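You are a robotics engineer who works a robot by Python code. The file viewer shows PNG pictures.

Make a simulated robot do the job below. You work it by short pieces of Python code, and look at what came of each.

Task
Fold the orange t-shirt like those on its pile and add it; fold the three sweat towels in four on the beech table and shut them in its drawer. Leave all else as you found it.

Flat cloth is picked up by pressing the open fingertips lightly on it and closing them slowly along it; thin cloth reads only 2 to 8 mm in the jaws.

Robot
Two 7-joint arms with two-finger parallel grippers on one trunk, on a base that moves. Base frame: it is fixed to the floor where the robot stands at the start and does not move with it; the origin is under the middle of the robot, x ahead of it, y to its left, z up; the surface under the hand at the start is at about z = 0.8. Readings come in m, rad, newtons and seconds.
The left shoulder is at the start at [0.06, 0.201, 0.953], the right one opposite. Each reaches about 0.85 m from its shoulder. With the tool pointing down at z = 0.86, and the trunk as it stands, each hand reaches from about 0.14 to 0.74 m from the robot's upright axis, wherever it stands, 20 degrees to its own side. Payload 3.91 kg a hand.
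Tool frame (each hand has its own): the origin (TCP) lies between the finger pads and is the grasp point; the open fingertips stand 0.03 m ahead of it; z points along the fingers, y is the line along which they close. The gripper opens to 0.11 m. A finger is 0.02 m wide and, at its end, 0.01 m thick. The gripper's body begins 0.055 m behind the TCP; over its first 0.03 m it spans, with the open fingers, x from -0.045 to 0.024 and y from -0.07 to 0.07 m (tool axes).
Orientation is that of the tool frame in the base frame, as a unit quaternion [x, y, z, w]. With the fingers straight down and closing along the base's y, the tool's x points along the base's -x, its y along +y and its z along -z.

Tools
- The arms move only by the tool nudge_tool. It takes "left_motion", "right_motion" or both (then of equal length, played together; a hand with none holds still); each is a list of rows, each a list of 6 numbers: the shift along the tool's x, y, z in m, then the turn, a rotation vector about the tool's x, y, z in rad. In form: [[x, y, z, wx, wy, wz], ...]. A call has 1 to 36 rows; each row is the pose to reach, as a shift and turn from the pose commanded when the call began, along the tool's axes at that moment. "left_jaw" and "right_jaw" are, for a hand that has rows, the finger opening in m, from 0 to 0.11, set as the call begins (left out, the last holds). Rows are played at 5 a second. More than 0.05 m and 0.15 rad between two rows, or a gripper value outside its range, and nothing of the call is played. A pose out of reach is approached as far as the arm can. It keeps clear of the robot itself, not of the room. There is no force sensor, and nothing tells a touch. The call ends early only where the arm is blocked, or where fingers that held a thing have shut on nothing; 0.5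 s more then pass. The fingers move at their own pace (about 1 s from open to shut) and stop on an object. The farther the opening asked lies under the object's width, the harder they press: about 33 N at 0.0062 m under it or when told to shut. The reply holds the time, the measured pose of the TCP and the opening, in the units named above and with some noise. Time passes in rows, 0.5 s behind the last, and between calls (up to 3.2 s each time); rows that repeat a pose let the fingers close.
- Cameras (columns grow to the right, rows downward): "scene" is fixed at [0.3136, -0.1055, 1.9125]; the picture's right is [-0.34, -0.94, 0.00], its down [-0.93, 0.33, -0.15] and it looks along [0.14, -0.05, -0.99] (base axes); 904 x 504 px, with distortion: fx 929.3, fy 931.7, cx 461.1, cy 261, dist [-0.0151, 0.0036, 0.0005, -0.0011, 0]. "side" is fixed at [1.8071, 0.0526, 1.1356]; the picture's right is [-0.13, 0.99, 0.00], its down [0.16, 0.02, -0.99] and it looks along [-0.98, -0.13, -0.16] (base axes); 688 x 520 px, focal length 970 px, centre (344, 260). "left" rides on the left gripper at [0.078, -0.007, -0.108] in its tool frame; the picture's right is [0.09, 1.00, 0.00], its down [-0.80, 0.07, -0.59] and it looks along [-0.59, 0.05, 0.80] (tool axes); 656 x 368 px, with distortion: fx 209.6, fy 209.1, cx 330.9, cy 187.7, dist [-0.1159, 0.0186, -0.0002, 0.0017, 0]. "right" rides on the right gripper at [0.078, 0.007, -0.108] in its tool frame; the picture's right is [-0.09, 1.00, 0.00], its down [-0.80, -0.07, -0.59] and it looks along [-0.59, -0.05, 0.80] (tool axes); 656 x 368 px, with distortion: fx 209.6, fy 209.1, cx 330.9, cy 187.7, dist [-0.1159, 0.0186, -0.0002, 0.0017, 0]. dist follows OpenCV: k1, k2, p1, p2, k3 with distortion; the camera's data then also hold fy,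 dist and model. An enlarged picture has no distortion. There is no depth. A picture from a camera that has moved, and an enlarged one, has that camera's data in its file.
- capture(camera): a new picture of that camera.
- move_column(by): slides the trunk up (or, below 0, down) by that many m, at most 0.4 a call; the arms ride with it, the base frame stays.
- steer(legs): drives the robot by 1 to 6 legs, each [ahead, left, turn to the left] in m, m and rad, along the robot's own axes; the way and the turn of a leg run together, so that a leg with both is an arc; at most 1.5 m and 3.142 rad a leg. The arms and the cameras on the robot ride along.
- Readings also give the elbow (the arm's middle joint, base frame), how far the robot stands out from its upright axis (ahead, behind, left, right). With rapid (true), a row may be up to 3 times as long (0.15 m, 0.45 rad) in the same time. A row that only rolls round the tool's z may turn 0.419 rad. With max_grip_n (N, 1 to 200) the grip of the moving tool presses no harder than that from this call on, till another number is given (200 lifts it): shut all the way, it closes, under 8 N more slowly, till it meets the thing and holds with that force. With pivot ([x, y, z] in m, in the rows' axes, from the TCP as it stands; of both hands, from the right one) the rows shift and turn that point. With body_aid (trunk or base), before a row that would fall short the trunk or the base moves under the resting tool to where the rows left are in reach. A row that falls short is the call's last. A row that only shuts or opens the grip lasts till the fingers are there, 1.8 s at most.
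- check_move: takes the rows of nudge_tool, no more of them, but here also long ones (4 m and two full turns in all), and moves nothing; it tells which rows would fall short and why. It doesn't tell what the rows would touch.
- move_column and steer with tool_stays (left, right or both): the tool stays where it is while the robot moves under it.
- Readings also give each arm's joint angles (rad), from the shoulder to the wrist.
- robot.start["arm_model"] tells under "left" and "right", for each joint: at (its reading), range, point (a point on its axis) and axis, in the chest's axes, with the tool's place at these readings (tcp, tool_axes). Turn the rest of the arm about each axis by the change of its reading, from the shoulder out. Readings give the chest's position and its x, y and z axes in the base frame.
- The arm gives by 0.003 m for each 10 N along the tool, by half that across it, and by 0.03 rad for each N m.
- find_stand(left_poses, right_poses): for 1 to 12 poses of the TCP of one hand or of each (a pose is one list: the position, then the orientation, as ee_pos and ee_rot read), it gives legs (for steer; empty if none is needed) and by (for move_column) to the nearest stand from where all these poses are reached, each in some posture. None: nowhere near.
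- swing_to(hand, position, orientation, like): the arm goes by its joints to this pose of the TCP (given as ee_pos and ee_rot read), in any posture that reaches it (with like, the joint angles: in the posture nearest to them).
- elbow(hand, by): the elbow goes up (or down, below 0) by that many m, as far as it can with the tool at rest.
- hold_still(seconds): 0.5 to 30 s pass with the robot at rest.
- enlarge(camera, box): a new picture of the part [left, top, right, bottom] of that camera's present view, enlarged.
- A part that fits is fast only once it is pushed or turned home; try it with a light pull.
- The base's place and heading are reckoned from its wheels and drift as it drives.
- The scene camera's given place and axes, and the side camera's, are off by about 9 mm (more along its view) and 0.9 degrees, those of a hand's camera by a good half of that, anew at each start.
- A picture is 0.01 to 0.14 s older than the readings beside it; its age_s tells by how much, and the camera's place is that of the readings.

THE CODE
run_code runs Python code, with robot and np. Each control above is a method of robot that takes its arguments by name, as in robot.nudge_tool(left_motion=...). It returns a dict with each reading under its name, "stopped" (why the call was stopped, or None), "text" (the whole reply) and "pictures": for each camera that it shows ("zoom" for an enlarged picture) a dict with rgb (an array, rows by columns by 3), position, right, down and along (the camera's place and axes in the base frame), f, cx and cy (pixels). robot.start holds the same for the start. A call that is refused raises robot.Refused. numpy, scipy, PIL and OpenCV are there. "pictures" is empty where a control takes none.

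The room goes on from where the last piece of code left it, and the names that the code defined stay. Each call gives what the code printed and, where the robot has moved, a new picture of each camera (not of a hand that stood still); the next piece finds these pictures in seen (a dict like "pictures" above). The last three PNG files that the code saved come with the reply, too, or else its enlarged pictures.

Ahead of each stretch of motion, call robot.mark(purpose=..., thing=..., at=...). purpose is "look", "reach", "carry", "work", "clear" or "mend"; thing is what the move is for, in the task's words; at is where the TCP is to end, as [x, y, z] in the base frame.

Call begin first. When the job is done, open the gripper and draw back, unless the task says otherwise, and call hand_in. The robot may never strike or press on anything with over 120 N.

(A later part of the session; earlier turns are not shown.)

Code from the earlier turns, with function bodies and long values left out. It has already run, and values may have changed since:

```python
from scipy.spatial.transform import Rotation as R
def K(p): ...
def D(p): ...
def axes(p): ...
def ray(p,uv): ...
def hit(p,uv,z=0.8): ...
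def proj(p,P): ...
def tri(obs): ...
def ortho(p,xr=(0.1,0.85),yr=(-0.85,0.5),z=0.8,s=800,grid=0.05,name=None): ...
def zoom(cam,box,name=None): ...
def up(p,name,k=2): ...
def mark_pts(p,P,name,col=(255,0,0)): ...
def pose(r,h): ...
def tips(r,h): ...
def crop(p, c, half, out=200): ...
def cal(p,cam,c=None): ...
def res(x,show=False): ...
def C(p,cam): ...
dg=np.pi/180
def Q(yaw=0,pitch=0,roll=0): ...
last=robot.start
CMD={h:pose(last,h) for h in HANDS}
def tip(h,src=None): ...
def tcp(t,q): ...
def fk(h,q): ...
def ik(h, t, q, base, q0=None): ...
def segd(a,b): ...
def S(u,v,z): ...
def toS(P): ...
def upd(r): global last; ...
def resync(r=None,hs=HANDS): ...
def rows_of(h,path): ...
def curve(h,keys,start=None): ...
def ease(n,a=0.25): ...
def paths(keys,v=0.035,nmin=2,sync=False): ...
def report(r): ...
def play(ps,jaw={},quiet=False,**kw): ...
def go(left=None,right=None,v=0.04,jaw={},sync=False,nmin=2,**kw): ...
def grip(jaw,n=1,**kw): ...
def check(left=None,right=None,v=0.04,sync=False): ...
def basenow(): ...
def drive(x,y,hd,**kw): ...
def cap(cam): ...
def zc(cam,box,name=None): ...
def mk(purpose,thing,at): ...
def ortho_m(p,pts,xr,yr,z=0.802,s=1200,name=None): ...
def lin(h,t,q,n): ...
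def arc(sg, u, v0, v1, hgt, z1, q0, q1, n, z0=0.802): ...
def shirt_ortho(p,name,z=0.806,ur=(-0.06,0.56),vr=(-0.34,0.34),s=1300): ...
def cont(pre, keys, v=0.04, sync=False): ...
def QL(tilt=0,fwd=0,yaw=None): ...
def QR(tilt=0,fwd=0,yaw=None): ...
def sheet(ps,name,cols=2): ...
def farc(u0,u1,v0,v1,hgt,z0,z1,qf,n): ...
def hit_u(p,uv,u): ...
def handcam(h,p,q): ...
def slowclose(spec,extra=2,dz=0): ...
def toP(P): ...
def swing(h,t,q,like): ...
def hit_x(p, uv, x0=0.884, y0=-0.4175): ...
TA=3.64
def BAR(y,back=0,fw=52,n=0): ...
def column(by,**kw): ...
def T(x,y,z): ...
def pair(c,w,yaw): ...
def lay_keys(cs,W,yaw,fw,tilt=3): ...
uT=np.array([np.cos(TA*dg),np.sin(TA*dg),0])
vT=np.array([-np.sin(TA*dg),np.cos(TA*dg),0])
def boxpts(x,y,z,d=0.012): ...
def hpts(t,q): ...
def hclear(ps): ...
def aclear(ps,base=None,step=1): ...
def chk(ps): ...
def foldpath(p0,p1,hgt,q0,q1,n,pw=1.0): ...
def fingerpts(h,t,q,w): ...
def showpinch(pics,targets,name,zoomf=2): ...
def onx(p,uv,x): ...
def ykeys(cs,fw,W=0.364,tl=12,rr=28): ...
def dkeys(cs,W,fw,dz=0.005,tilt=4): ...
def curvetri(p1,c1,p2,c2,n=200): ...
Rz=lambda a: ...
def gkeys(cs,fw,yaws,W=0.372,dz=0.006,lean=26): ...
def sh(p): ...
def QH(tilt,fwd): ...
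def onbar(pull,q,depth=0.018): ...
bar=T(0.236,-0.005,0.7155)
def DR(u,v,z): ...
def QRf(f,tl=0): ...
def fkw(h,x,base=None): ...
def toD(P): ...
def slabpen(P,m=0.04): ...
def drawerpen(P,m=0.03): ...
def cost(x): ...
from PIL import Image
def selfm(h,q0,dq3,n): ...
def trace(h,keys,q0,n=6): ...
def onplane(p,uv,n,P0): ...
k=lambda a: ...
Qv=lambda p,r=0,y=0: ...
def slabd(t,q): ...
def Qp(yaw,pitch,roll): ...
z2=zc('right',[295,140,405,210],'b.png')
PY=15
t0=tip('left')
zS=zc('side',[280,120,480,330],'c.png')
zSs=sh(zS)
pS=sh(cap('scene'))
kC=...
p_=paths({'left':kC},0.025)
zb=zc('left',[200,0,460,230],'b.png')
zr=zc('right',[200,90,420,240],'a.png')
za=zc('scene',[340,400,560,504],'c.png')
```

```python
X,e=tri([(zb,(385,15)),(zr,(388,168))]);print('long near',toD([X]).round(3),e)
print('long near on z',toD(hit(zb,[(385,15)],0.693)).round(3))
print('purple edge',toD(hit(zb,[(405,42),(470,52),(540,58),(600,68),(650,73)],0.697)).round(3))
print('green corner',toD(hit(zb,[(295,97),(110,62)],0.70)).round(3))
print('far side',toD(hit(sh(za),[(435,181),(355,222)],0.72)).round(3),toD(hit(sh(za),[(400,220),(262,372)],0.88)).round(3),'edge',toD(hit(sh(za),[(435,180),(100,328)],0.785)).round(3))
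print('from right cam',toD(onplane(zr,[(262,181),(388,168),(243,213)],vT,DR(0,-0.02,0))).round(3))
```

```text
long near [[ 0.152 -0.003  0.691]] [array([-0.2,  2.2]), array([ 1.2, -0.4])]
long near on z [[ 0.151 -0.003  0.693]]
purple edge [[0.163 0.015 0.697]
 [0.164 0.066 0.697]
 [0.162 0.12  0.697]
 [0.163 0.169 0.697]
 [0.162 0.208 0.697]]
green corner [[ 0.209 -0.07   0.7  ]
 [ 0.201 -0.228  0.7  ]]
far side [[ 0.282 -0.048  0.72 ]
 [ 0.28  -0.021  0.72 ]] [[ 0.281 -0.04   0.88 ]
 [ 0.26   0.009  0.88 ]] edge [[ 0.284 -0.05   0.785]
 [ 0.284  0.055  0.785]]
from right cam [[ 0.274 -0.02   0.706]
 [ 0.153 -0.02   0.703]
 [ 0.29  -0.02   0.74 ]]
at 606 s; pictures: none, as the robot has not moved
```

```python
kD=[(DR(0.201,-0.002,0.893),Qp(TA,PY+7,-5)),(DR(0.202,0.042,0.874),Qp(TA,PY+7,-7)),(DR(0.205,0.088,0.847),Qp(TA,PY+6,-9))]
p_=paths({'left':kD},0.018);chk(p_);aclear(p_,step=3)
r=play(p_)
zb=zc('left',[180,0,460,200],'b.png');zr=zc('right',[220,110,400,230],'a.png');za=zc('scene',[280,410,500,504],'c.png')
```

```text
9 rows every row is in reach
[(0, np.float64(0.268), np.float64(0.0)), (3, np.float64(0.308), np.float64(0.0)), (6, np.float64(0.354), np.float64(0.0)), (8, np.float64(0.371), np.float64(0.0))]
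{'left': array([ 0.33,  0.56, -0.08,  2.17, -1.95, -0.01,  1.54]), 'right': array([ 0.57,  0.81,  0.76,  2.15, -0.87,  0.51, -0.77])}
  left tip [0.1818 0.045  0.8472] err mm [-0.1  0.2  0.2] rot err 0.005 jaw 0.0119 q [0.353, 0.545, -0.058, 2.187, -2.168, 0.002, 1.745]
  right tip [ 0.1451 -0.3065  0.8794] err mm [ 0.9 -0.1 -0.6] rot err 0.004 jaw 0.0297 q [0.565, 0.796, 0.752, 2.168, -0.876, 0.496, -0.75]
  t 608.9 base [-0.2259, -0.2575, 0.057] chest z 1.1018 stopped None
at 609 s; pictures: scene, left, side, b.png, a.png, c.png
```

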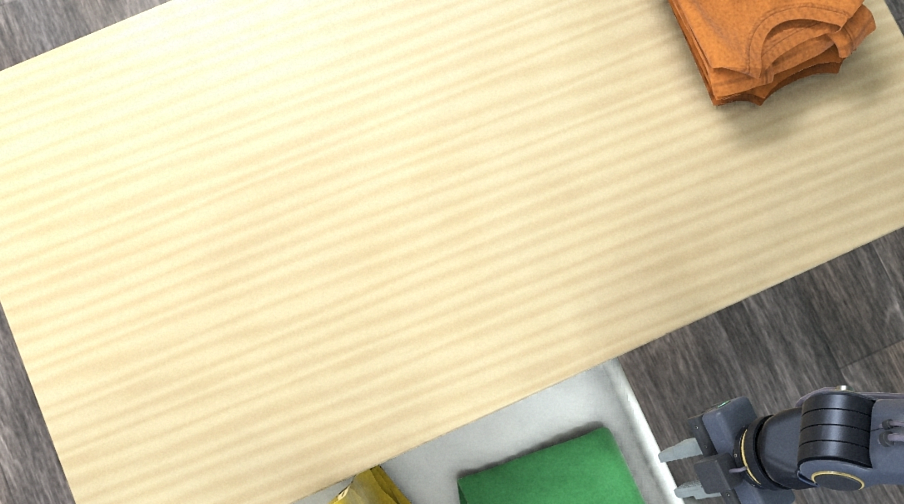

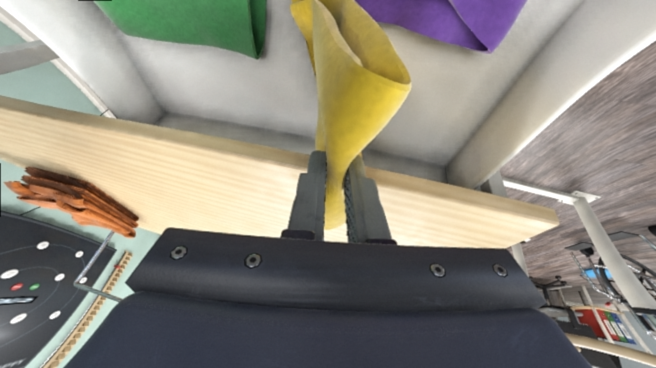

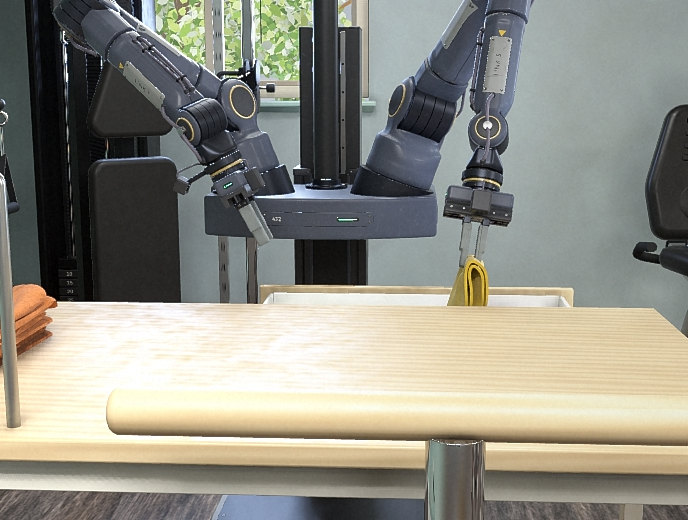

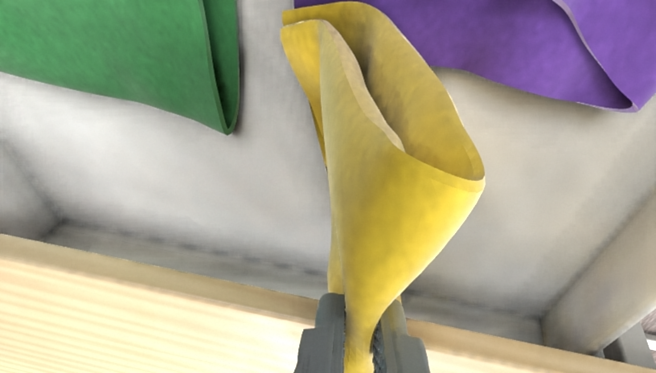

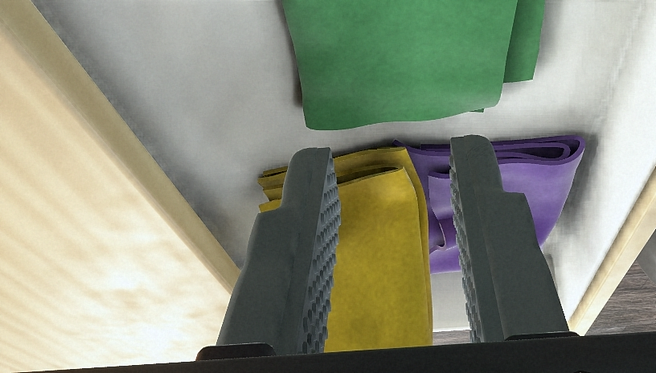

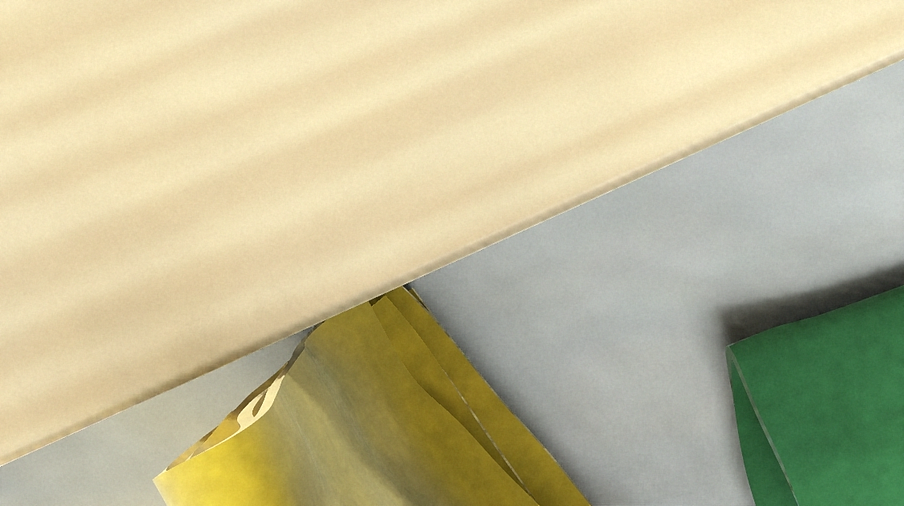

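```python
print(toD(hit(sh(za),[(405,285),(590,504)],0.688)).round(3),toD(hit(zb,[(283,15),(283,30)],0.70)).round(3))
kD=[(DR(0.209,0.145,0.795),Qp(TA,PY+4,-9)),(DR(0.214,0.187,0.748),Qp(TA,PY+2,-4)),(DR(0.233,0.212,0.712),Qp(TA,PY+1,4))]
p_=paths({'left':kD},0.02);chk(p_);aclear(p_,step=3)
for t,q in p_['left']:
    H=toD(hpts(t,q));m=(H[:,2]>0.76)&(H[:,2]<0.805);m2=H[:,2]<0.76
    print(toD([t]).round(3),H[m,0].max().round(3) if m.any() else '',H[m2,1].max().round(3) if m2.any() else '')
r=play(p_)
zb=zc('left',[60,0,460,230],'b.png');zr=zc('right',[220,110,400,230],'a.png');za=zc('scene',[220,410,480,504],'c.png')
```

```text
[[0.28  0.047 0.688]
 [0.196 0.02  0.688]] [[0.148 0.014 0.7  ]
 [0.154 0.014 0.7  ]]
12 rows every row is in reach
[(0, np.float64(0.377), np.float64(0.0)), (3, np.float64(0.403), np.float64(0.0)), (6, np.float64(0.403), np.float64(0.0)), (9, np.float64(0.403), np.float64(0.0)), (11, np.float64(0.403), np.float64(0.0))]
{'left': array([ 0.49,  0.97, -0.15,  1.77, -2.25,  0.09,  1.63]), 'right': array([ 0.57,  0.81,  0.76,  2.15, -0.87,  0.51, -0.77])}
[[0.205 0.094 0.842]]  
[[0.206 0.103 0.835]]  
[[0.207 0.115 0.823]]  
[[0.208 0.13  0.81 ]] 0.208 
[[0.209 0.143 0.797]] 0.218 
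[[0.21  0.157 0.783]] 0.22 
[[0.211 0.17  0.768]] 0.221 
[[0.213 0.182 0.754]] 0.22 0.218
[[0.216 0.194 0.739]] 0.22 0.229
[[0.223 0.203 0.727]] 0.224 0.238
[[0.229 0.209 0.717]] 0.238 0.244
[[0.233 0.212 0.712]] 0.253 0.247
  left tip [0.2018 0.1705 0.7129] err mm [-0.2  0.2  0.9] rot err 0.002 jaw 0.0119 q [0.524, 0.949, -0.127, 1.796, -2.286, 0.103, 1.644]
  right tip [ 0.145  -0.3065  0.8796] err mm [ 0.8 -0.1 -0.4] rot err 0.004 jaw 0.0297 q [0.565, 0.794, 0.752, 2.168, -0.876, 0.496, -0.75]
  t 611.9 base [-0.2259, -0.2574, 0.057] chest z 1.1019 stopped None
at 612 s; pictures: scene, left, side, b.png, a.png, c.png
```

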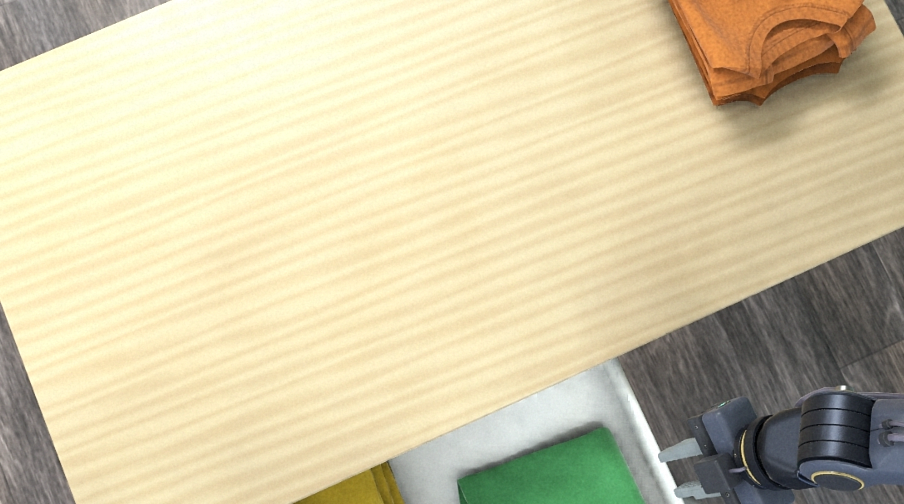

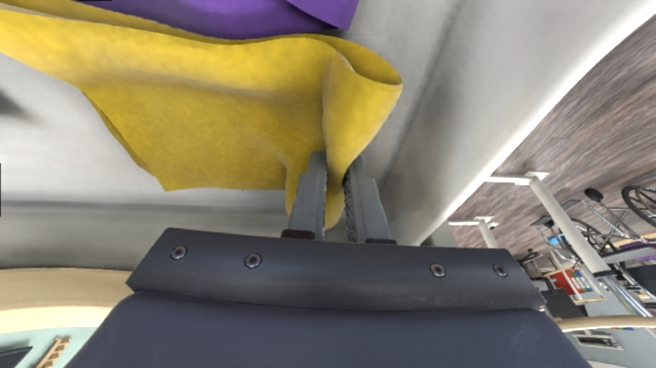

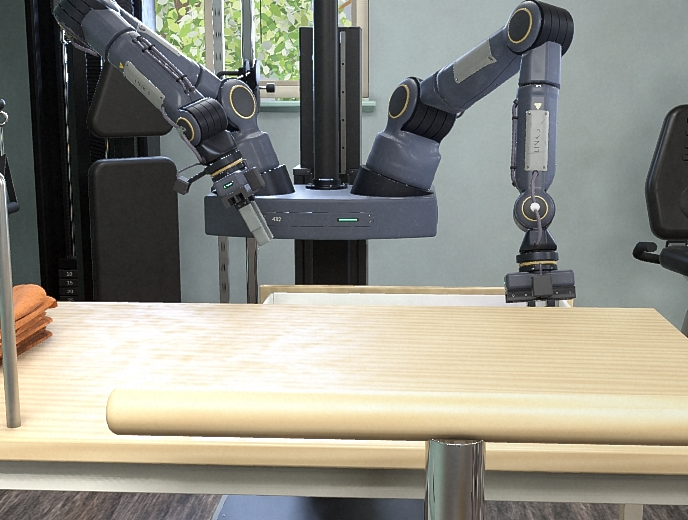

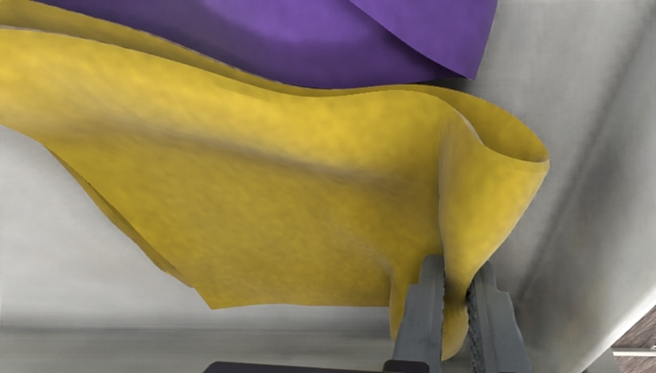

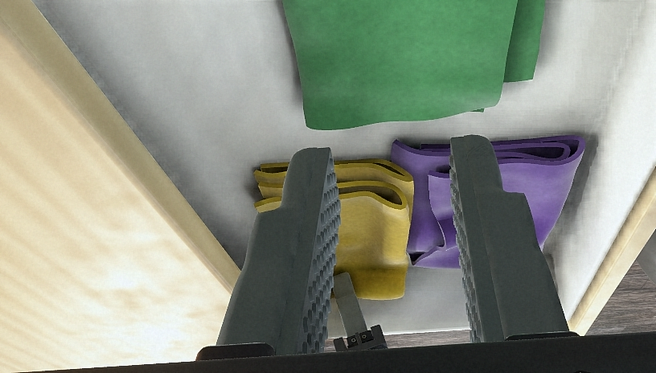

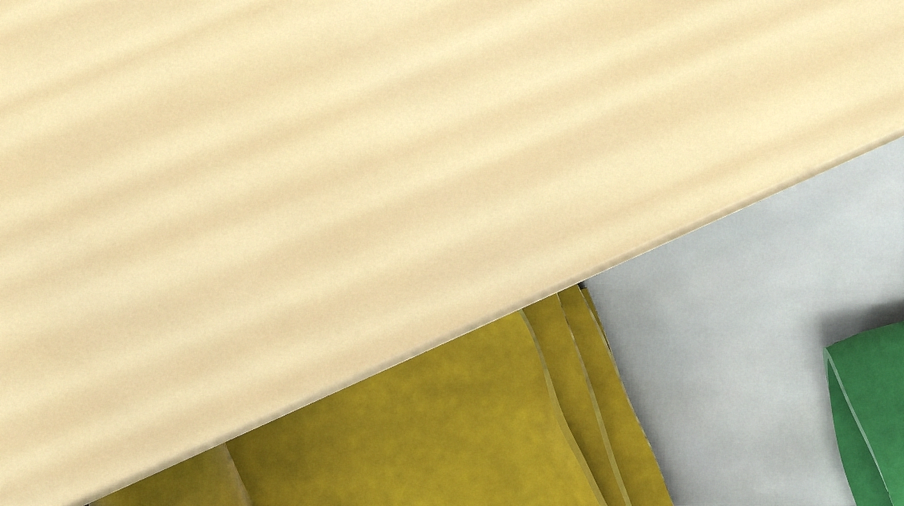

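```python
kd=[(DR(0.233,0.219,0.713),Qp(TA,PY+1,5)),(DR(0.232,0.231,0.724),Qp(TA,PY+1,7)),(DR(0.225,0.229,0.76),Qp(TA,PY+1,7))]
ke=[(DR(0.17,0.215,0.81),Qp(TA,PY,3)),(DR(0.09,0.195,0.83),Qp(TA,PY,-4))]
p_=paths({'left':kd},0.012);p_['left']=[(tip('left'),CMD['left'][1])]*3+p_['left']
p_=cont(p_,{'left':ke},0.035);chk(p_);aclear(p_,step=3)
for t,q in p_['left'][3:11]:
    H=toD(hpts(t,q));m2=H[:,2]<0.76;print(H[m2,1].max().round(3) if m2.any() else '',end=' ')
mk('clear','sweat towels',tcp(*ke[-1]))
r=play(p_,{'left':0.03},max_grip_n=200)
zr=zc('right',[220,110,400,230],'a.png');za=zc('scene',[220,380,680,504],'c.png');zb=zc('left',[100,0,560,260],'b.png')
```

```text
16 rows every row is in reach
[(0, np.float64(0.403), np.float64(0.0)), (3, np.float64(0.403), np.float64(0.0)), (6, np.float64(0.403), np.float64(0.0)), (9, np.float64(0.403), np.float64(0.0)), (12, np.float64(0.403), np.float64(0.0)), (15, np.float64(0.403), np.float64(0.0)), (15, np.float64(0.403), np.float64(0.0))]
{'left': array([ 0.67,  0.44, -0.17,  2.26, -2.27, -0.1 ,  1.45]), 'right': array([ 0.57,  0.81,  0.76,  2.15, -0.87,  0.51, -0.77])}
0.252 0.261 0.266 0.266 0.266 0.265 0.241    left tip [0.0604 0.1444 0.8308] err mm [-0.1  0.1  0.8] rot err 0.005 jaw 0.0299 q [0.714, 0.422, -0.138, 2.276, -2.306, -0.089, 1.459]
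  right tip [ 0.1453 -0.3065  0.8793] err mm [ 1.1 -0.1 -0.7] rot err 0.004 jaw 0.0297 q [0.565, 0.796, 0.754, 2.166, -0.874, 0.499, -0.752]
  t 615.9 base [-0.2259, -0.2575, 0.057] chest z 1.1014 stopped None
at 616 s; pictures: scene, left, side, a.png, c.png, b.png
```

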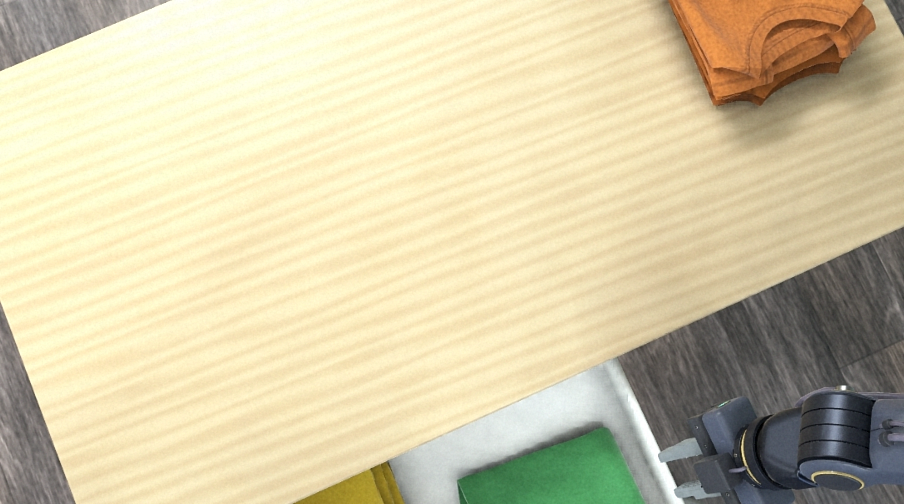

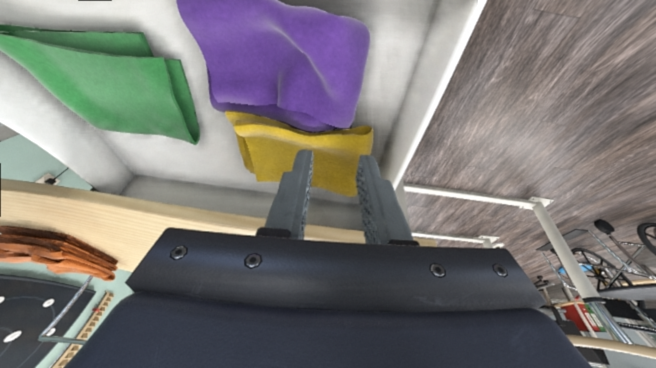

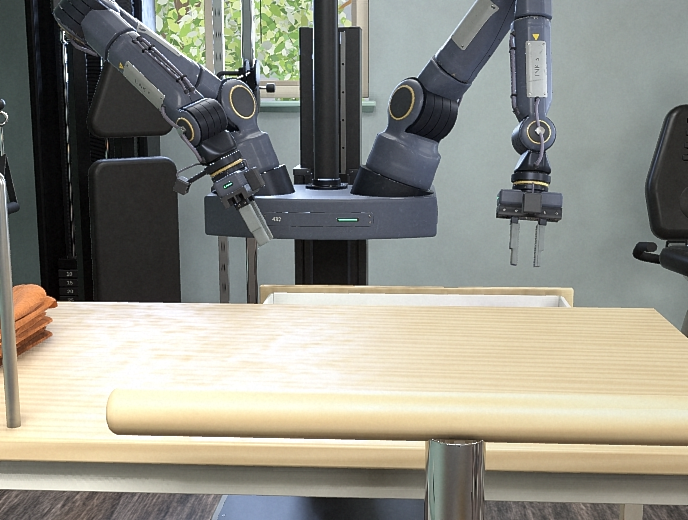

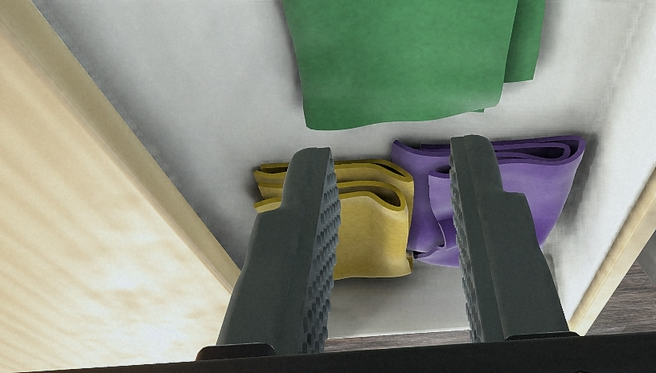

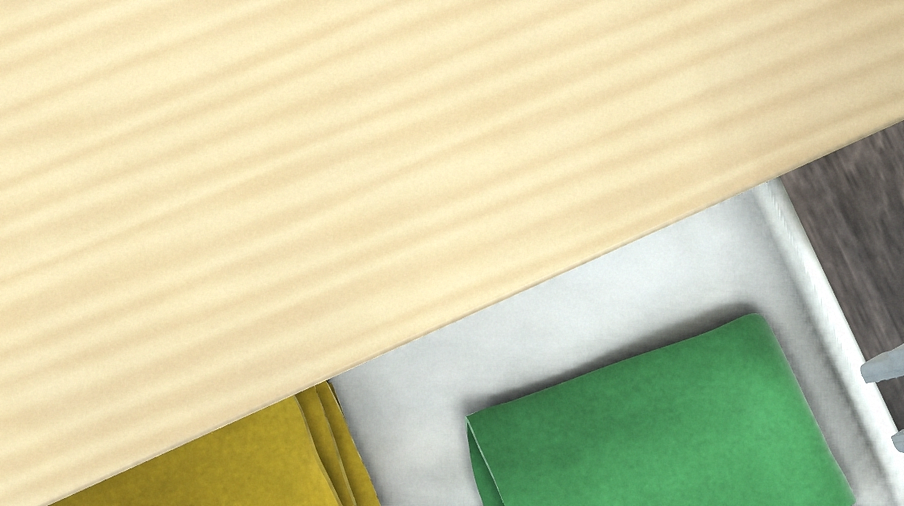

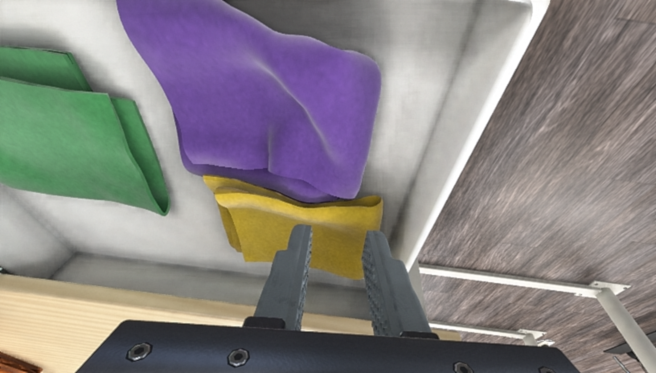

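```python
zl1=zc('left',[160,0,400,150],'a.png');zr1=zc('right',[320,140,400,205],'b.png')
pl5=cap('left');ortho(pl5,(-0.05,0.32),(-0.34,0.24),0.705,1700,0.02,'c.png')
```

```text
at 616 s; pictures: a.png, b.png, c.png
```

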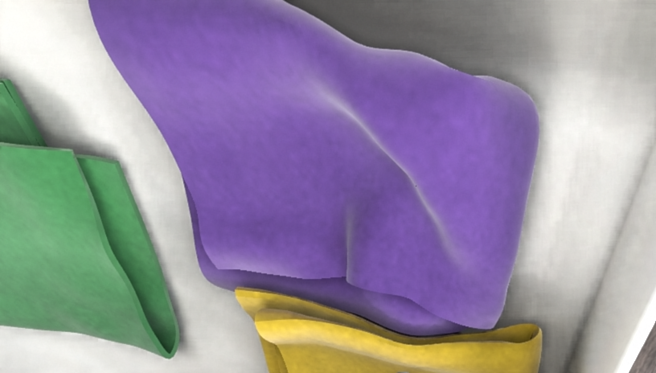

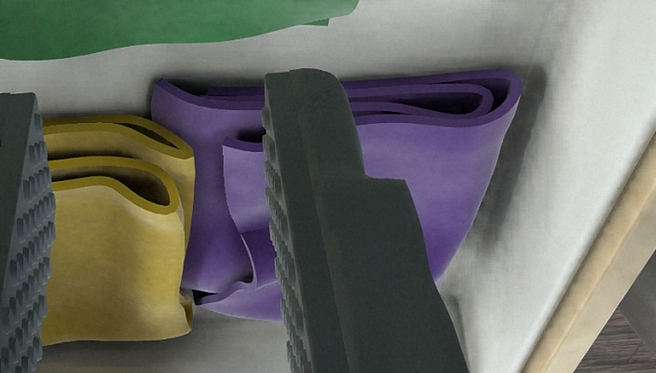

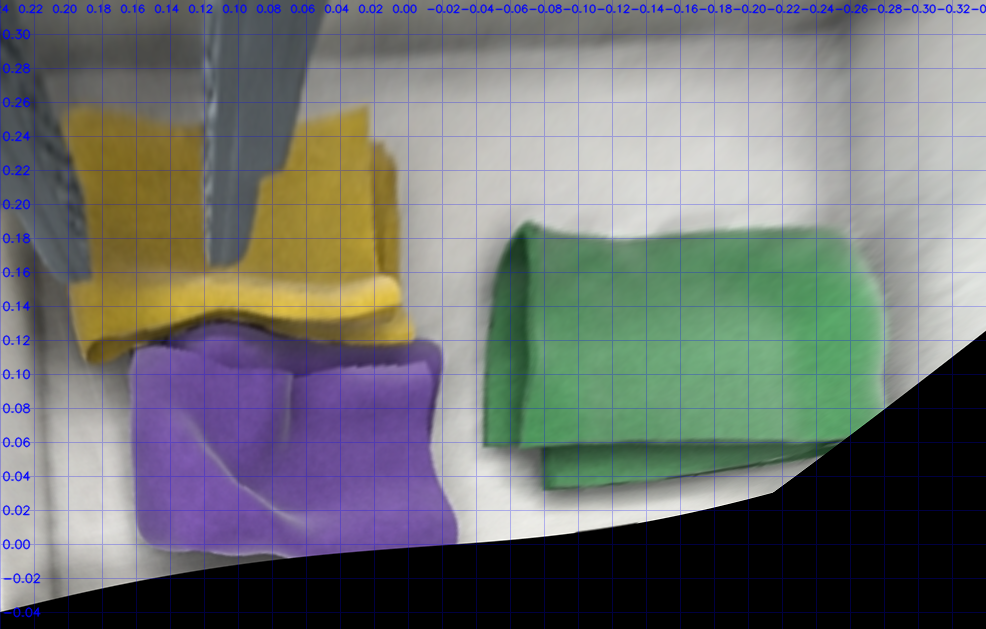

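```python
for n,a,b in [('purple top corner',(208,263),(224,143)),('purple small ridge',(348,277),(243,235)),('purple far corner',(492,328),(193,300)),('yellow top corner',(257,322),(176,210)),('yellow low corner',(237,290),(191,155)),('yellow fold corner',(540,326),(190,332))]:
    X,e=tri([(zl1,a),(zr1,b)]);print(n,toD([X]).round(3),e)
# ridge: silhouette in the earlier right picture
print('ridge on z=.72',toD(hit(zl1,[(320,88),(370,135),(415,185),(455,258)],0.72)).round(3))
Image.fromarray(z2['rgb']).save('a.png')
```

```text
purple top corner [[0.131 0.03  0.698]] [array([1.5, 3.9]), array([ 4.5, -2.7])]
purple small ridge [[0.126 0.117 0.699]] [array([0.1, 0.4]), array([ 0.4, -0.3])]
purple far corner [[0.155 0.209 0.69 ]] [array([0. , 0.2]), array([ 0.2, -0.2])]
yellow top corner [[0.156 0.058 0.714]] [array([0.1, 0.3]), array([ 0.4, -0.3])]
yellow low corner [[0.147 0.041 0.697]] [array([0.4, 1.3]), array([ 1.6, -1.1])]
yellow fold corner [[0.155 0.242 0.692]] [array([0.4, 9. ]), array([ 7.4, -6.6])]
ridge on z=.72 [[0.033 0.122 0.72 ]
 [0.047 0.141 0.72 ]
 [0.064 0.161 0.72 ]
 [0.095 0.182 0.72 ]]
at 616 s; pictures: a.png
```

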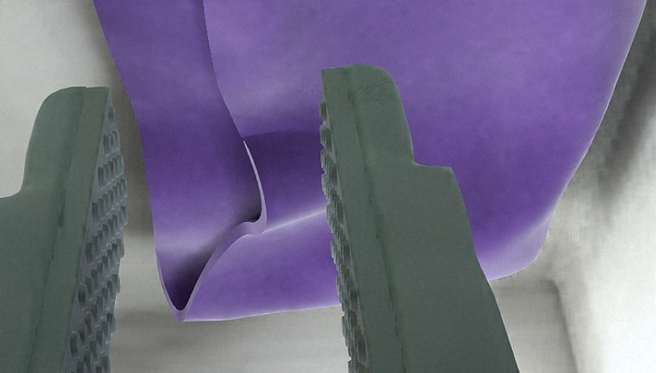

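```python
# the wave's peak at the purple's back edge, from the two right-hand views and the left one
for a in [(262,222),(250,228)]:
    X,e=tri([(z2,a),(zr1,(250,284))]);print(toD([X]).round(3),e)
print(toD(curvetri(z2,[(262,222),(290,215),(322,205)],zl1,[(348,277),(385,290),(410,298),(440,320)])).round(3))
print(toD(curvetri(z2,[(300,212),(322,205),(505,250),(540,225)],zl1,[(320,88),(370,135),(415,185),(455,258)])).round(3))
zr2=zc('right',[360,0,560,230],'a.png');print(zr2['rgb'].shape)
pr6=cap('right');Image.fromarray(pr6['rgb']).resize((1640,920),Image.LANCZOS).save('b.png')
```

```text
[[0.124 0.141 0.715]] [array([-2.4,  0.6]), array([ 1.6, -0.5])]
[[0.126 0.144 0.714]] [array([ 3.9, -1.7]), array([-2.5,  1.1])]
[[0.123 0.142 0.713]
 [0.114 0.127 0.721]
 [0.107 0.124 0.723]]
[[0.109 0.178 0.687]
 [0.101 0.173 0.688]
 [0.045 0.145 0.73 ]
 [0.036 0.132 0.729]]
(373, 656, 3)
at 616 s; pictures: a.png, b.png
```

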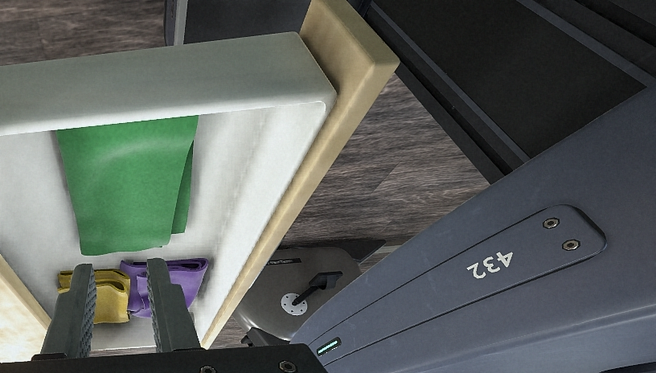

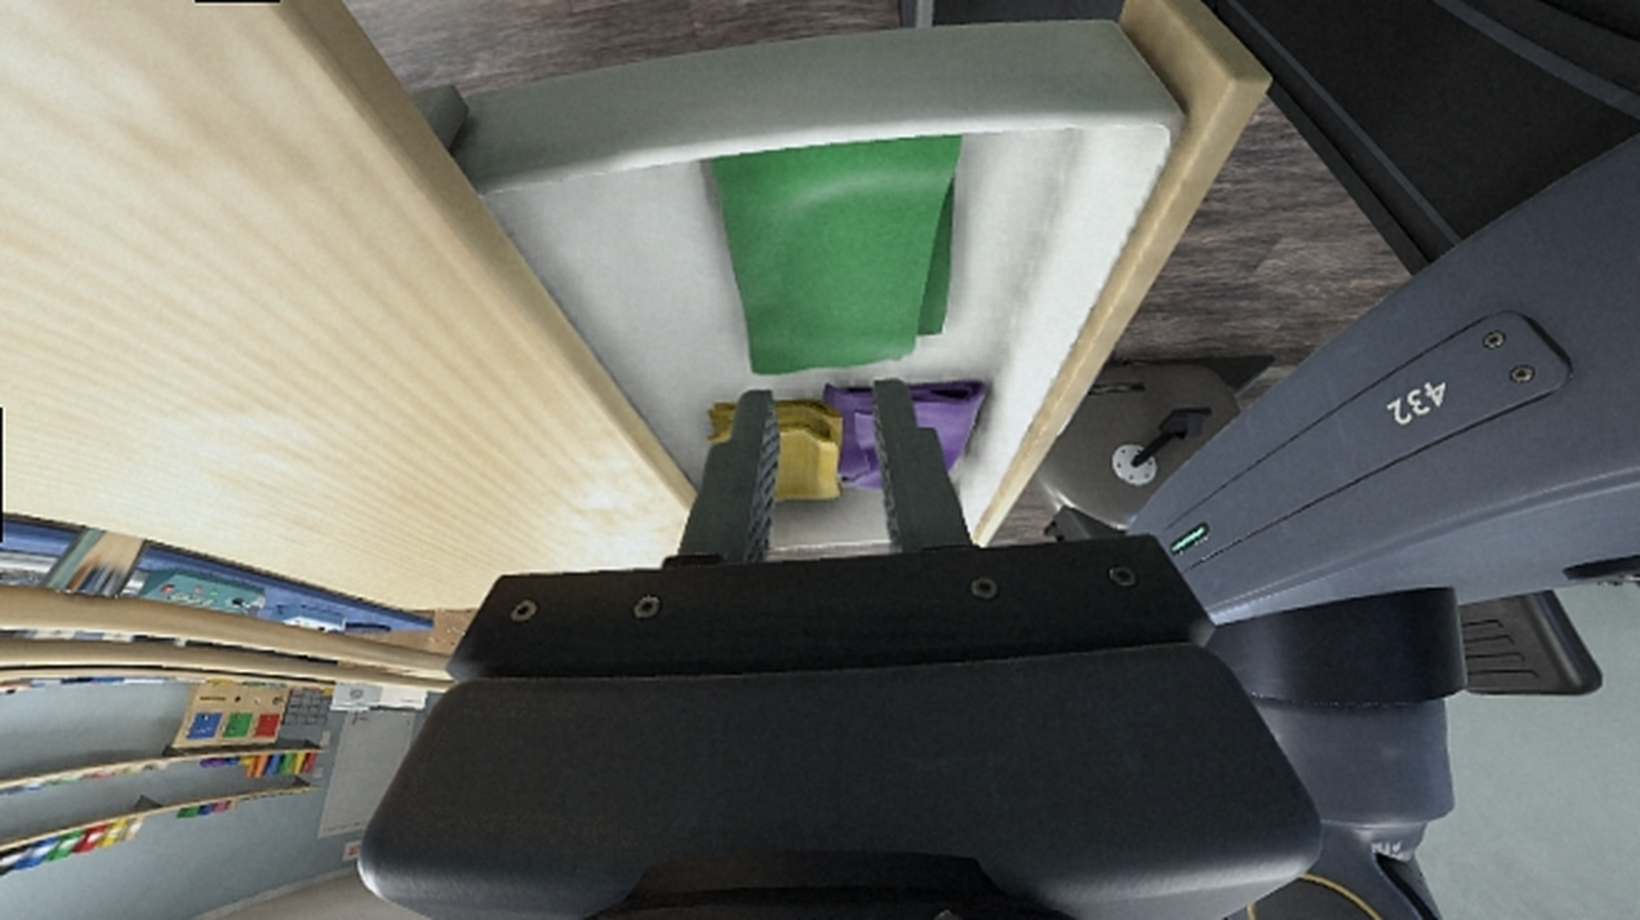

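```python
qs=Qp(TA,4,-6)
ka=[(DR(0.10,0.11,0.775),Qp(TA,7,-8)),(DR(0.10,0.064,0.727),qs),(DR(0.10,0.061,0.6975),qs)]
kb=[(DR(0.112,0.043,0.6975),qs)]
pa=paths({'left':ka},0.025);pb=cont(pa,{'left':kb},0.006);chk(pb);aclear(pb,step=3);print([round(slabd(*a),3) for a in pb['left']],hclear(pb).min())
```

```text
16 rows every row is in reach
[(0, np.float64(0.403), np.float64(0.0)), (3, np.float64(0.403), np.float64(0.0)), (6, np.float64(0.379), np.float64(0.0)), (9, np.float64(0.359), np.float64(0.0)), (12, np.float64(0.352), np.float64(0.0)), (15, np.float64(0.34), np.float64(0.0)), (15, np.float64(0.34), np.float64(0.0))]
{'left': array([ 0.49,  1.05,  0.09,  2.14, -2.24,  0.34,  1.79]), 'right': array([ 0.57,  0.81,  0.76,  2.15, -0.87,  0.51, -0.77])}
[np.float64(0.095), np.float64(0.088), np.float64(0.081), np.float64(0.075), np.float64(0.059), np.float64(0.043), np.float64(0.023), np.float64(0.009), np.float64(0.005), np.float64(0.005), np.float64(0.013), np.float64(0.014), np.float64(0.015), np.float64(0.017), np.float64(0.019), np.float64(0.02)] 0.243
at 616 s; pictures: scene, side
```

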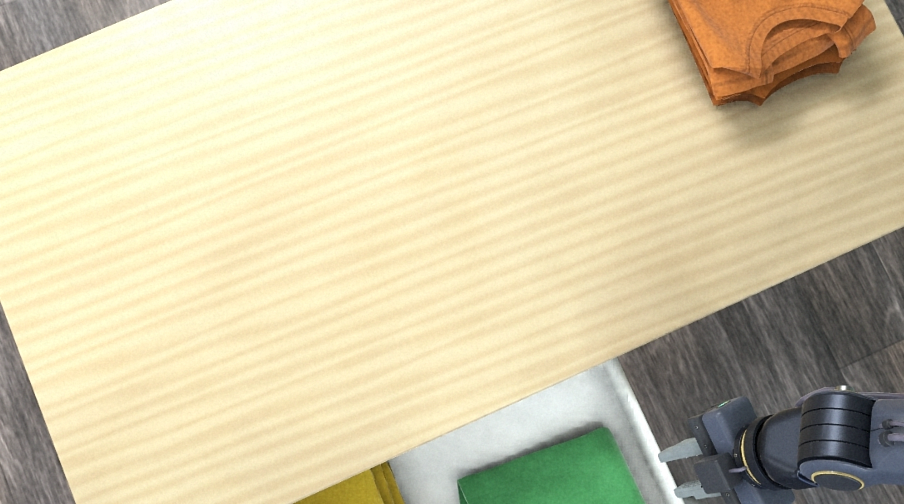

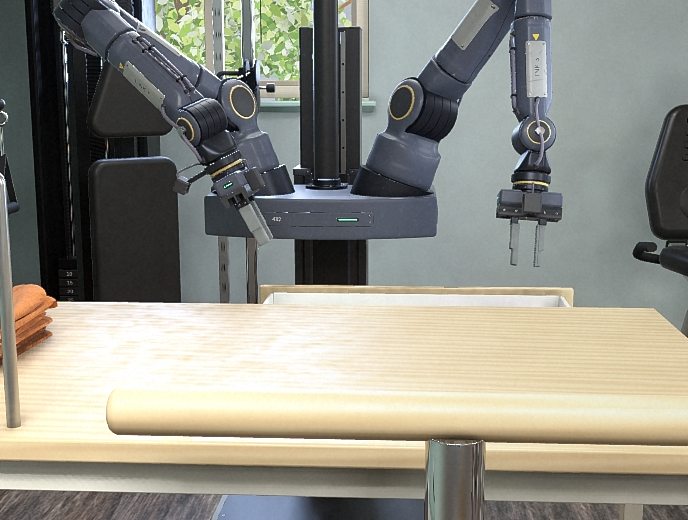

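```python
qs=Qp(TA-30,3,-3)
ka=[(DR(0.10,0.11,0.775),Qp(TA-22,7,-5)),(DR(0.10,0.064,0.727),qs),(DR(0.10,0.061,0.6975),qs)]
pa=paths({'left':ka},0.025);chk(pa);print([round(float(slabd(*a)),3) for a in pa['left']])
assert min(slabd(*a) for a in pa['left'])>0.02
mk('work','sweat towels',tcp(DR(0.112,0.043,0.6975),qs))
r=play(pa,{'left':0.0},max_grip_n=200)
zr1=zc('right',[320,140,400,205],'b.png');zl1=zc('left',[160,0,500,230],'a.png')
```

```text
12 rows every row is in reach
[0.096, 0.09, 0.083, 0.075, 0.068, 0.063, 0.058, 0.056, 0.052, 0.05, 0.05, 0.05]
  left tip [0.079  0.0112 0.6975] err mm [ 0.3  0.1 -0. ] rot err 0.006 jaw 0.0 q [0.34, 1.028, -0.115, 2.149, -2.372, 0.216, 1.464]
  right tip [ 0.1451 -0.3066  0.8792] err mm [ 0.9 -0.2 -0.8] rot err 0.004 jaw 0.0297 q [0.565, 0.794, 0.752, 2.168, -0.876, 0.496, -0.75]
  t 618.7 base [-0.2259, -0.2575, 0.057] chest z 1.1015 stopped None
at 619 s; pictures: scene, left, side, b.png, a.png
```

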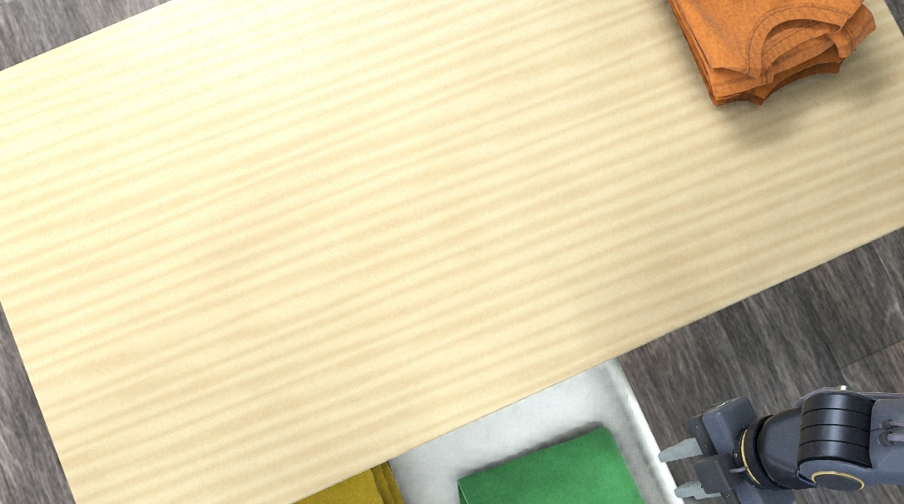

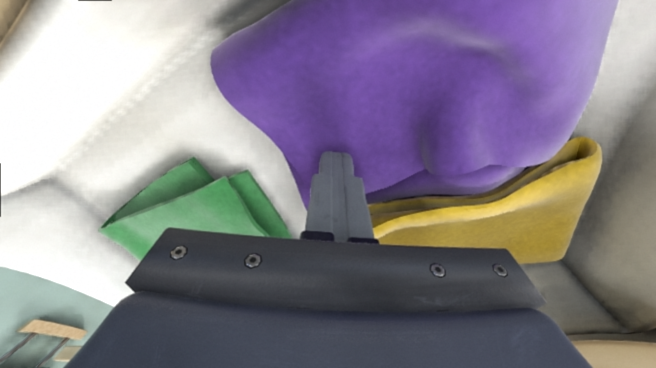

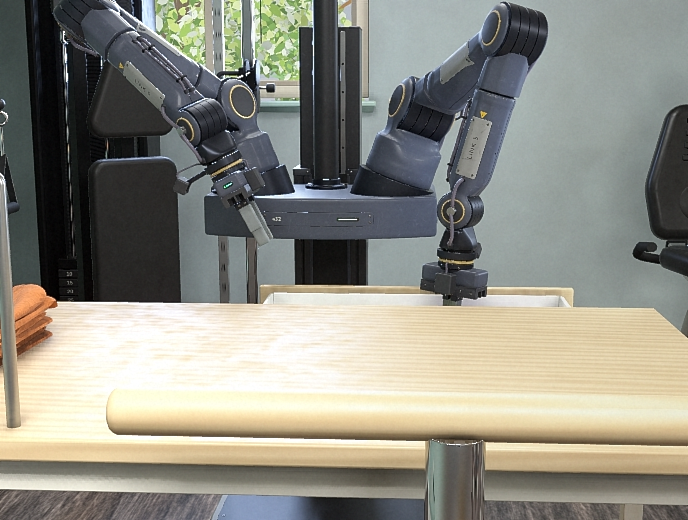

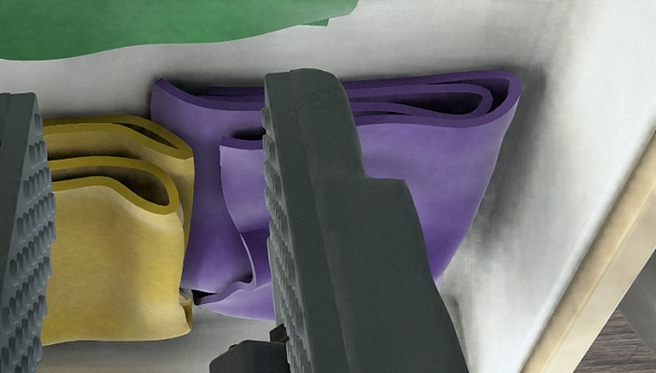

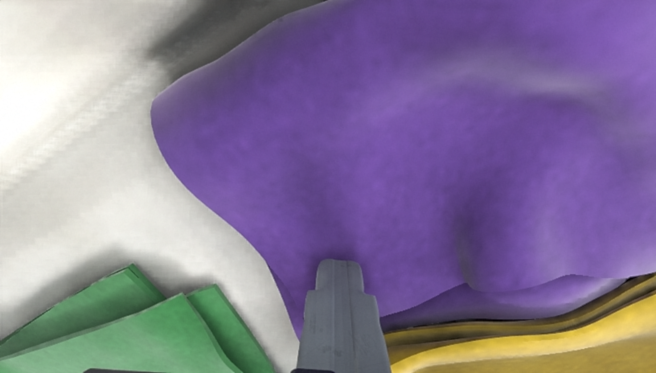

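```python
kb=[(DR(0.1005,0.060,0.6952),qs),(DR(0.112,0.043,0.695),qs)]
r=go(left=kb,v=0.007)
zr1=zc('right',[320,140,400,205],'b.png');zl1=zc('left',[160,0,500,230],'a.png')
```

```text
left tip [ 0.0921 -0.0057  0.6957] err mm [0.3 0.4 0.7] rot err 0.006 jaw 0.0 q [0.265, 1.056, -0.122, 2.122, -2.304, 0.204, 1.47]
  right tip [ 0.1452 -0.3068  0.8793] err mm [ 1.  -0.4 -0.7] rot err 0.004 jaw 0.0297 q [0.565, 0.794, 0.752, 2.168, -0.876, 0.496, -0.75]
  t 619.9 base [-0.2259, -0.2574, 0.057] chest z 1.1015 stopped None
at 620 s; pictures: scene, left, side, b.png, a.png
```

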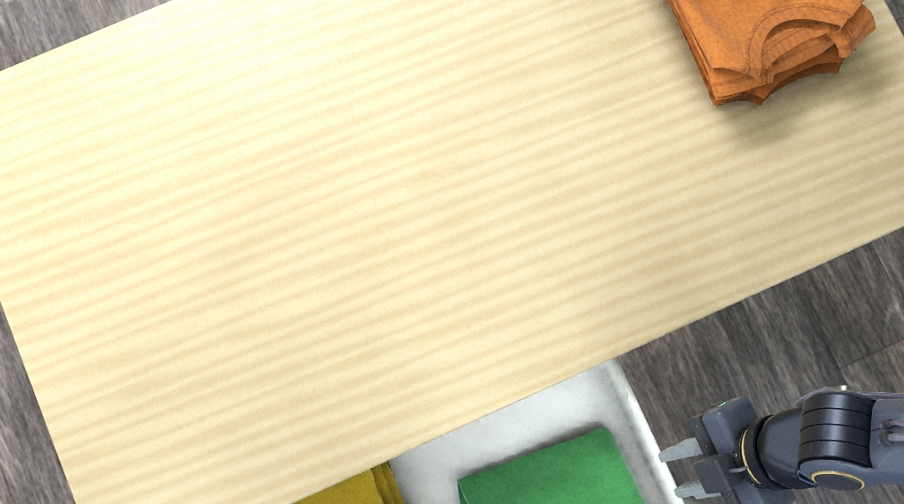

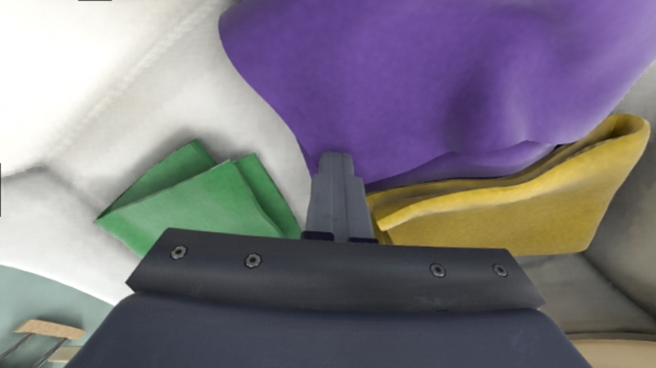

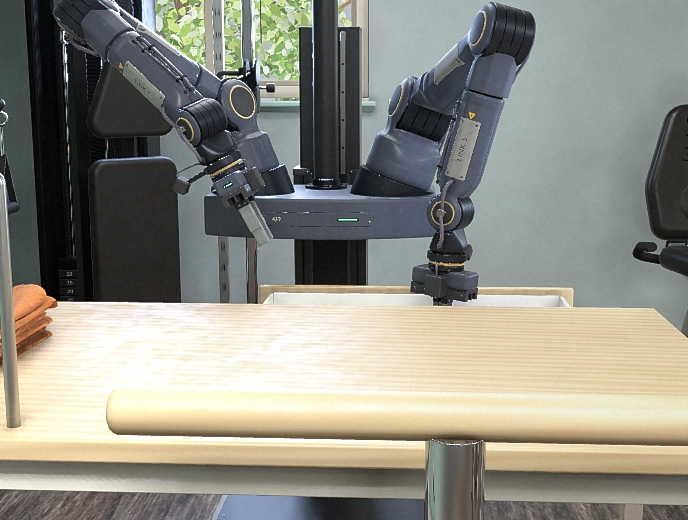

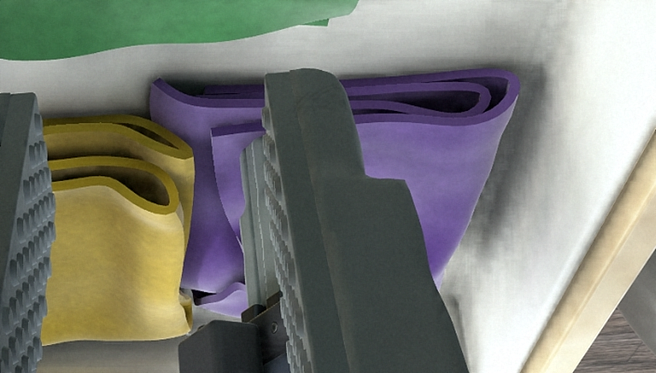

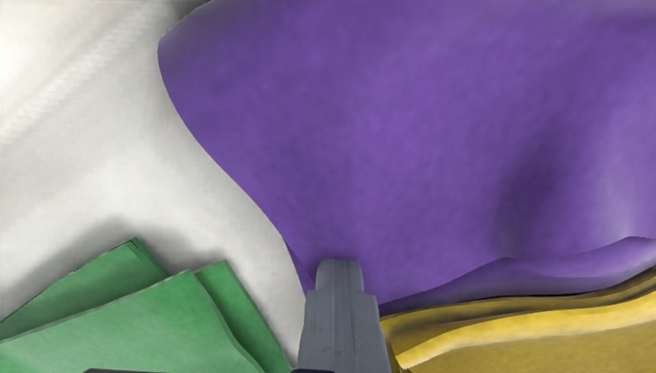

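```python
print('outer top edge',toD(hit(pr6,k([(1271,80),(1180,245),(1100,370),(985,535)]),0.77)).round(3))
print('inner top edge',toD(hit(pr6,k([(1228,78),(1150,250),(1075,385)]),0.77)).round(3))
print('bar',toD([bar-uT*0.327]).round(3))
def Qd(f,r,y): return R.from_rotvec(-vT*f*dg)*R.from_rotvec(-uT*r*dg)*Q(TA+y)
print(Qd(25,20,-30).apply([0,0,1]))
qn=np.array(last['left_joint angles'])
for f,r_,y,v_ in [(20,20,-30,0.17),(20,10,-30,0.17),(15,10,0,0.18),(25,25,-45,0.17),(20,20,0,0.17)]:
    print(f,r_,y,v_)
    trace('left',[(DR(0.06,0.12,0.80),Qd(10,r_/2,(y-30)/2)),(DR(-0.05,v_,0.81),Qd(f,r_,y)),(DR(-0.06,v_,0.725),Qd(f,r_,y)),(DR(0.12,v_,0.725),Qd(38,r_,y)),(DR(0.30,v_,0.72),Qd(55,r_/2,y))],qn)
```

```text
outer top edge [[-0.027 -0.3    0.77 ]
 [-0.03  -0.22   0.77 ]
 [-0.028 -0.115  0.77 ]
 [-0.017  0.226  0.77 ]]
inner top edge [[-0.009 -0.301  0.77 ]
 [-0.015 -0.217  0.77 ]
 [-0.016 -0.099  0.77 ]]
bar [[-0.071  0.035  0.716]]
[ 0.418  -0.3161 -0.8517]
20 20 -30 0.17
[0.035 0.068 0.8  ] [ 0.75  0.56  0.02  2.37 -2.63  0.04  1.33] e 0.0 elbow [-0.06  0.17  1.33]
[-0.078  0.11   0.81 ] [ 1.84  0.53  0.47  2.34 -2.81 -0.3   0.75] e 0.0 elbow [-0.24  0.2   1.32]
[-0.088  0.11   0.725] [ 1.82  0.86  0.38  2.21 -2.81 -0.12  0.61] e 0.0 elbow [-0.26  0.25  1.22]
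[0.092 0.121 0.725] [ 1.69  1.12  0.69  2.03 -2.76 -0.03  0.64] e 0.0 elbow [-0.23  0.28  1.13]
[0.272 0.133 0.72 ] [ 1.54  1.59  1.02  1.75 -2.81  0.26  0.44] e 0.0 elbow [-0.19  0.26  0.98]
20 10 -30 0.17
[0.035 0.068 0.8  ] [ 0.66  0.57 -0.02  2.42 -2.62  0.16  1.38] e 0.0 elbow [-0.05  0.16  1.33]
[-0.078  0.11   0.81 ] [ 2.    0.55  0.65  2.48 -2.81 -0.    0.74] e 0.0 elbow [-0.27  0.19  1.32]
[-0.088  0.11   0.725] [ 1.98  0.93  0.54  2.34 -2.81  0.2   0.54] e 0.0 elbow [-0.3   0.24  1.21]
[0.092 0.121 0.725] [ 1.78  1.23  0.8   2.15 -2.81  0.3   0.61] e 0.0 elbow [-0.26  0.27  1.1 ]
[0.272 0.133 0.72 ] [ 1.59  1.72  1.12  1.79 -2.81  0.43  0.3 ] e 0.0 elbow [-0.2   0.24  0.94]
15 10 0 0.18
[0.035 0.068 0.8  ] [ 0.7   0.57  0.02  2.42 -2.51  0.18  1.53] e 0.0 elbow [-0.05  0.16  1.33]
[-0.078  0.12   0.81 ] [ 1.75  0.47  0.45  2.44 -2.81 -0.05  1.39] e 0.0 elbow [-0.22  0.19  1.33]
[-0.088  0.12   0.725] [ 1.79  0.84  0.41  2.32 -2.81  0.17  1.22] e 0.0 elbow [-0.25  0.25  1.23]
[0.091 0.131 0.725] [ 1.78  1.2   0.79  2.13 -2.81  0.26  1.14] e 0.0 elbow [-0.26  0.28  1.11]
[0.271 0.143 0.72 ] [ 1.59  1.69  1.11  1.77 -2.81  0.4   0.85] e 0.0 elbow [-0.2   0.25  0.95]
25 25 -45 0.17
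[0.035 0.068 0.8  ] [ 0.8   0.56  0.03  2.35 -2.7  -0.02  1.23] e 0.0 elbow [-0.07  0.17  1.33]
[-0.078  0.11   0.81 ] [ 1.92  0.6   0.49  2.27 -2.81 -0.44  0.39] e 0.0 elbow [-0.26  0.21  1.3 ]
[-0.088  0.11   0.725] [ 1.87  0.9   0.38  2.13 -2.81 -0.3   0.27] e 0.0 elbow [-0.27  0.25  1.21]
[0.092 0.121 0.725] [ 1.63  1.09  0.61  1.96 -2.7  -0.2   0.35] e 0.0 elbow [-0.21  0.28  1.15]
[0.272 0.133 0.72 ] [ 1.52  1.55  0.98  1.72 -2.81  0.18  0.23] e 0.0 elbow [-0.18  0.27  0.99]
20 20 0 0.17
[0.035 0.068 0.8  ] [ 0.77  0.56  0.03  2.37 -2.51  0.04  1.46] e 0.0 elbow [-0.06  0.17  1.33]
[-0.078  0.11   0.81 ] [ 1.76  0.51  0.37  2.34 -2.66 -0.32  1.13] e 0.0 elbow [-0.23  0.2   1.32]
[-0.088  0.11   0.725] [ 1.81  0.86  0.36  2.21 -2.7  -0.13  1.03] e 0.0 elbow [-0.26  0.25  1.22]
[0.092 0.121 0.725] [ 1.69  1.12  0.68  2.03 -2.64 -0.03  1.05] e 0.0 elbow [-0.23  0.28  1.14]
[0.272 0.133 0.72 ] [ 1.54  1.59  1.02  1.75 -2.81  0.26  0.96] e 0.0 elbow [-0.19  0.26  0.98]
at 620 s; pictures: none, as the robot has not moved
```

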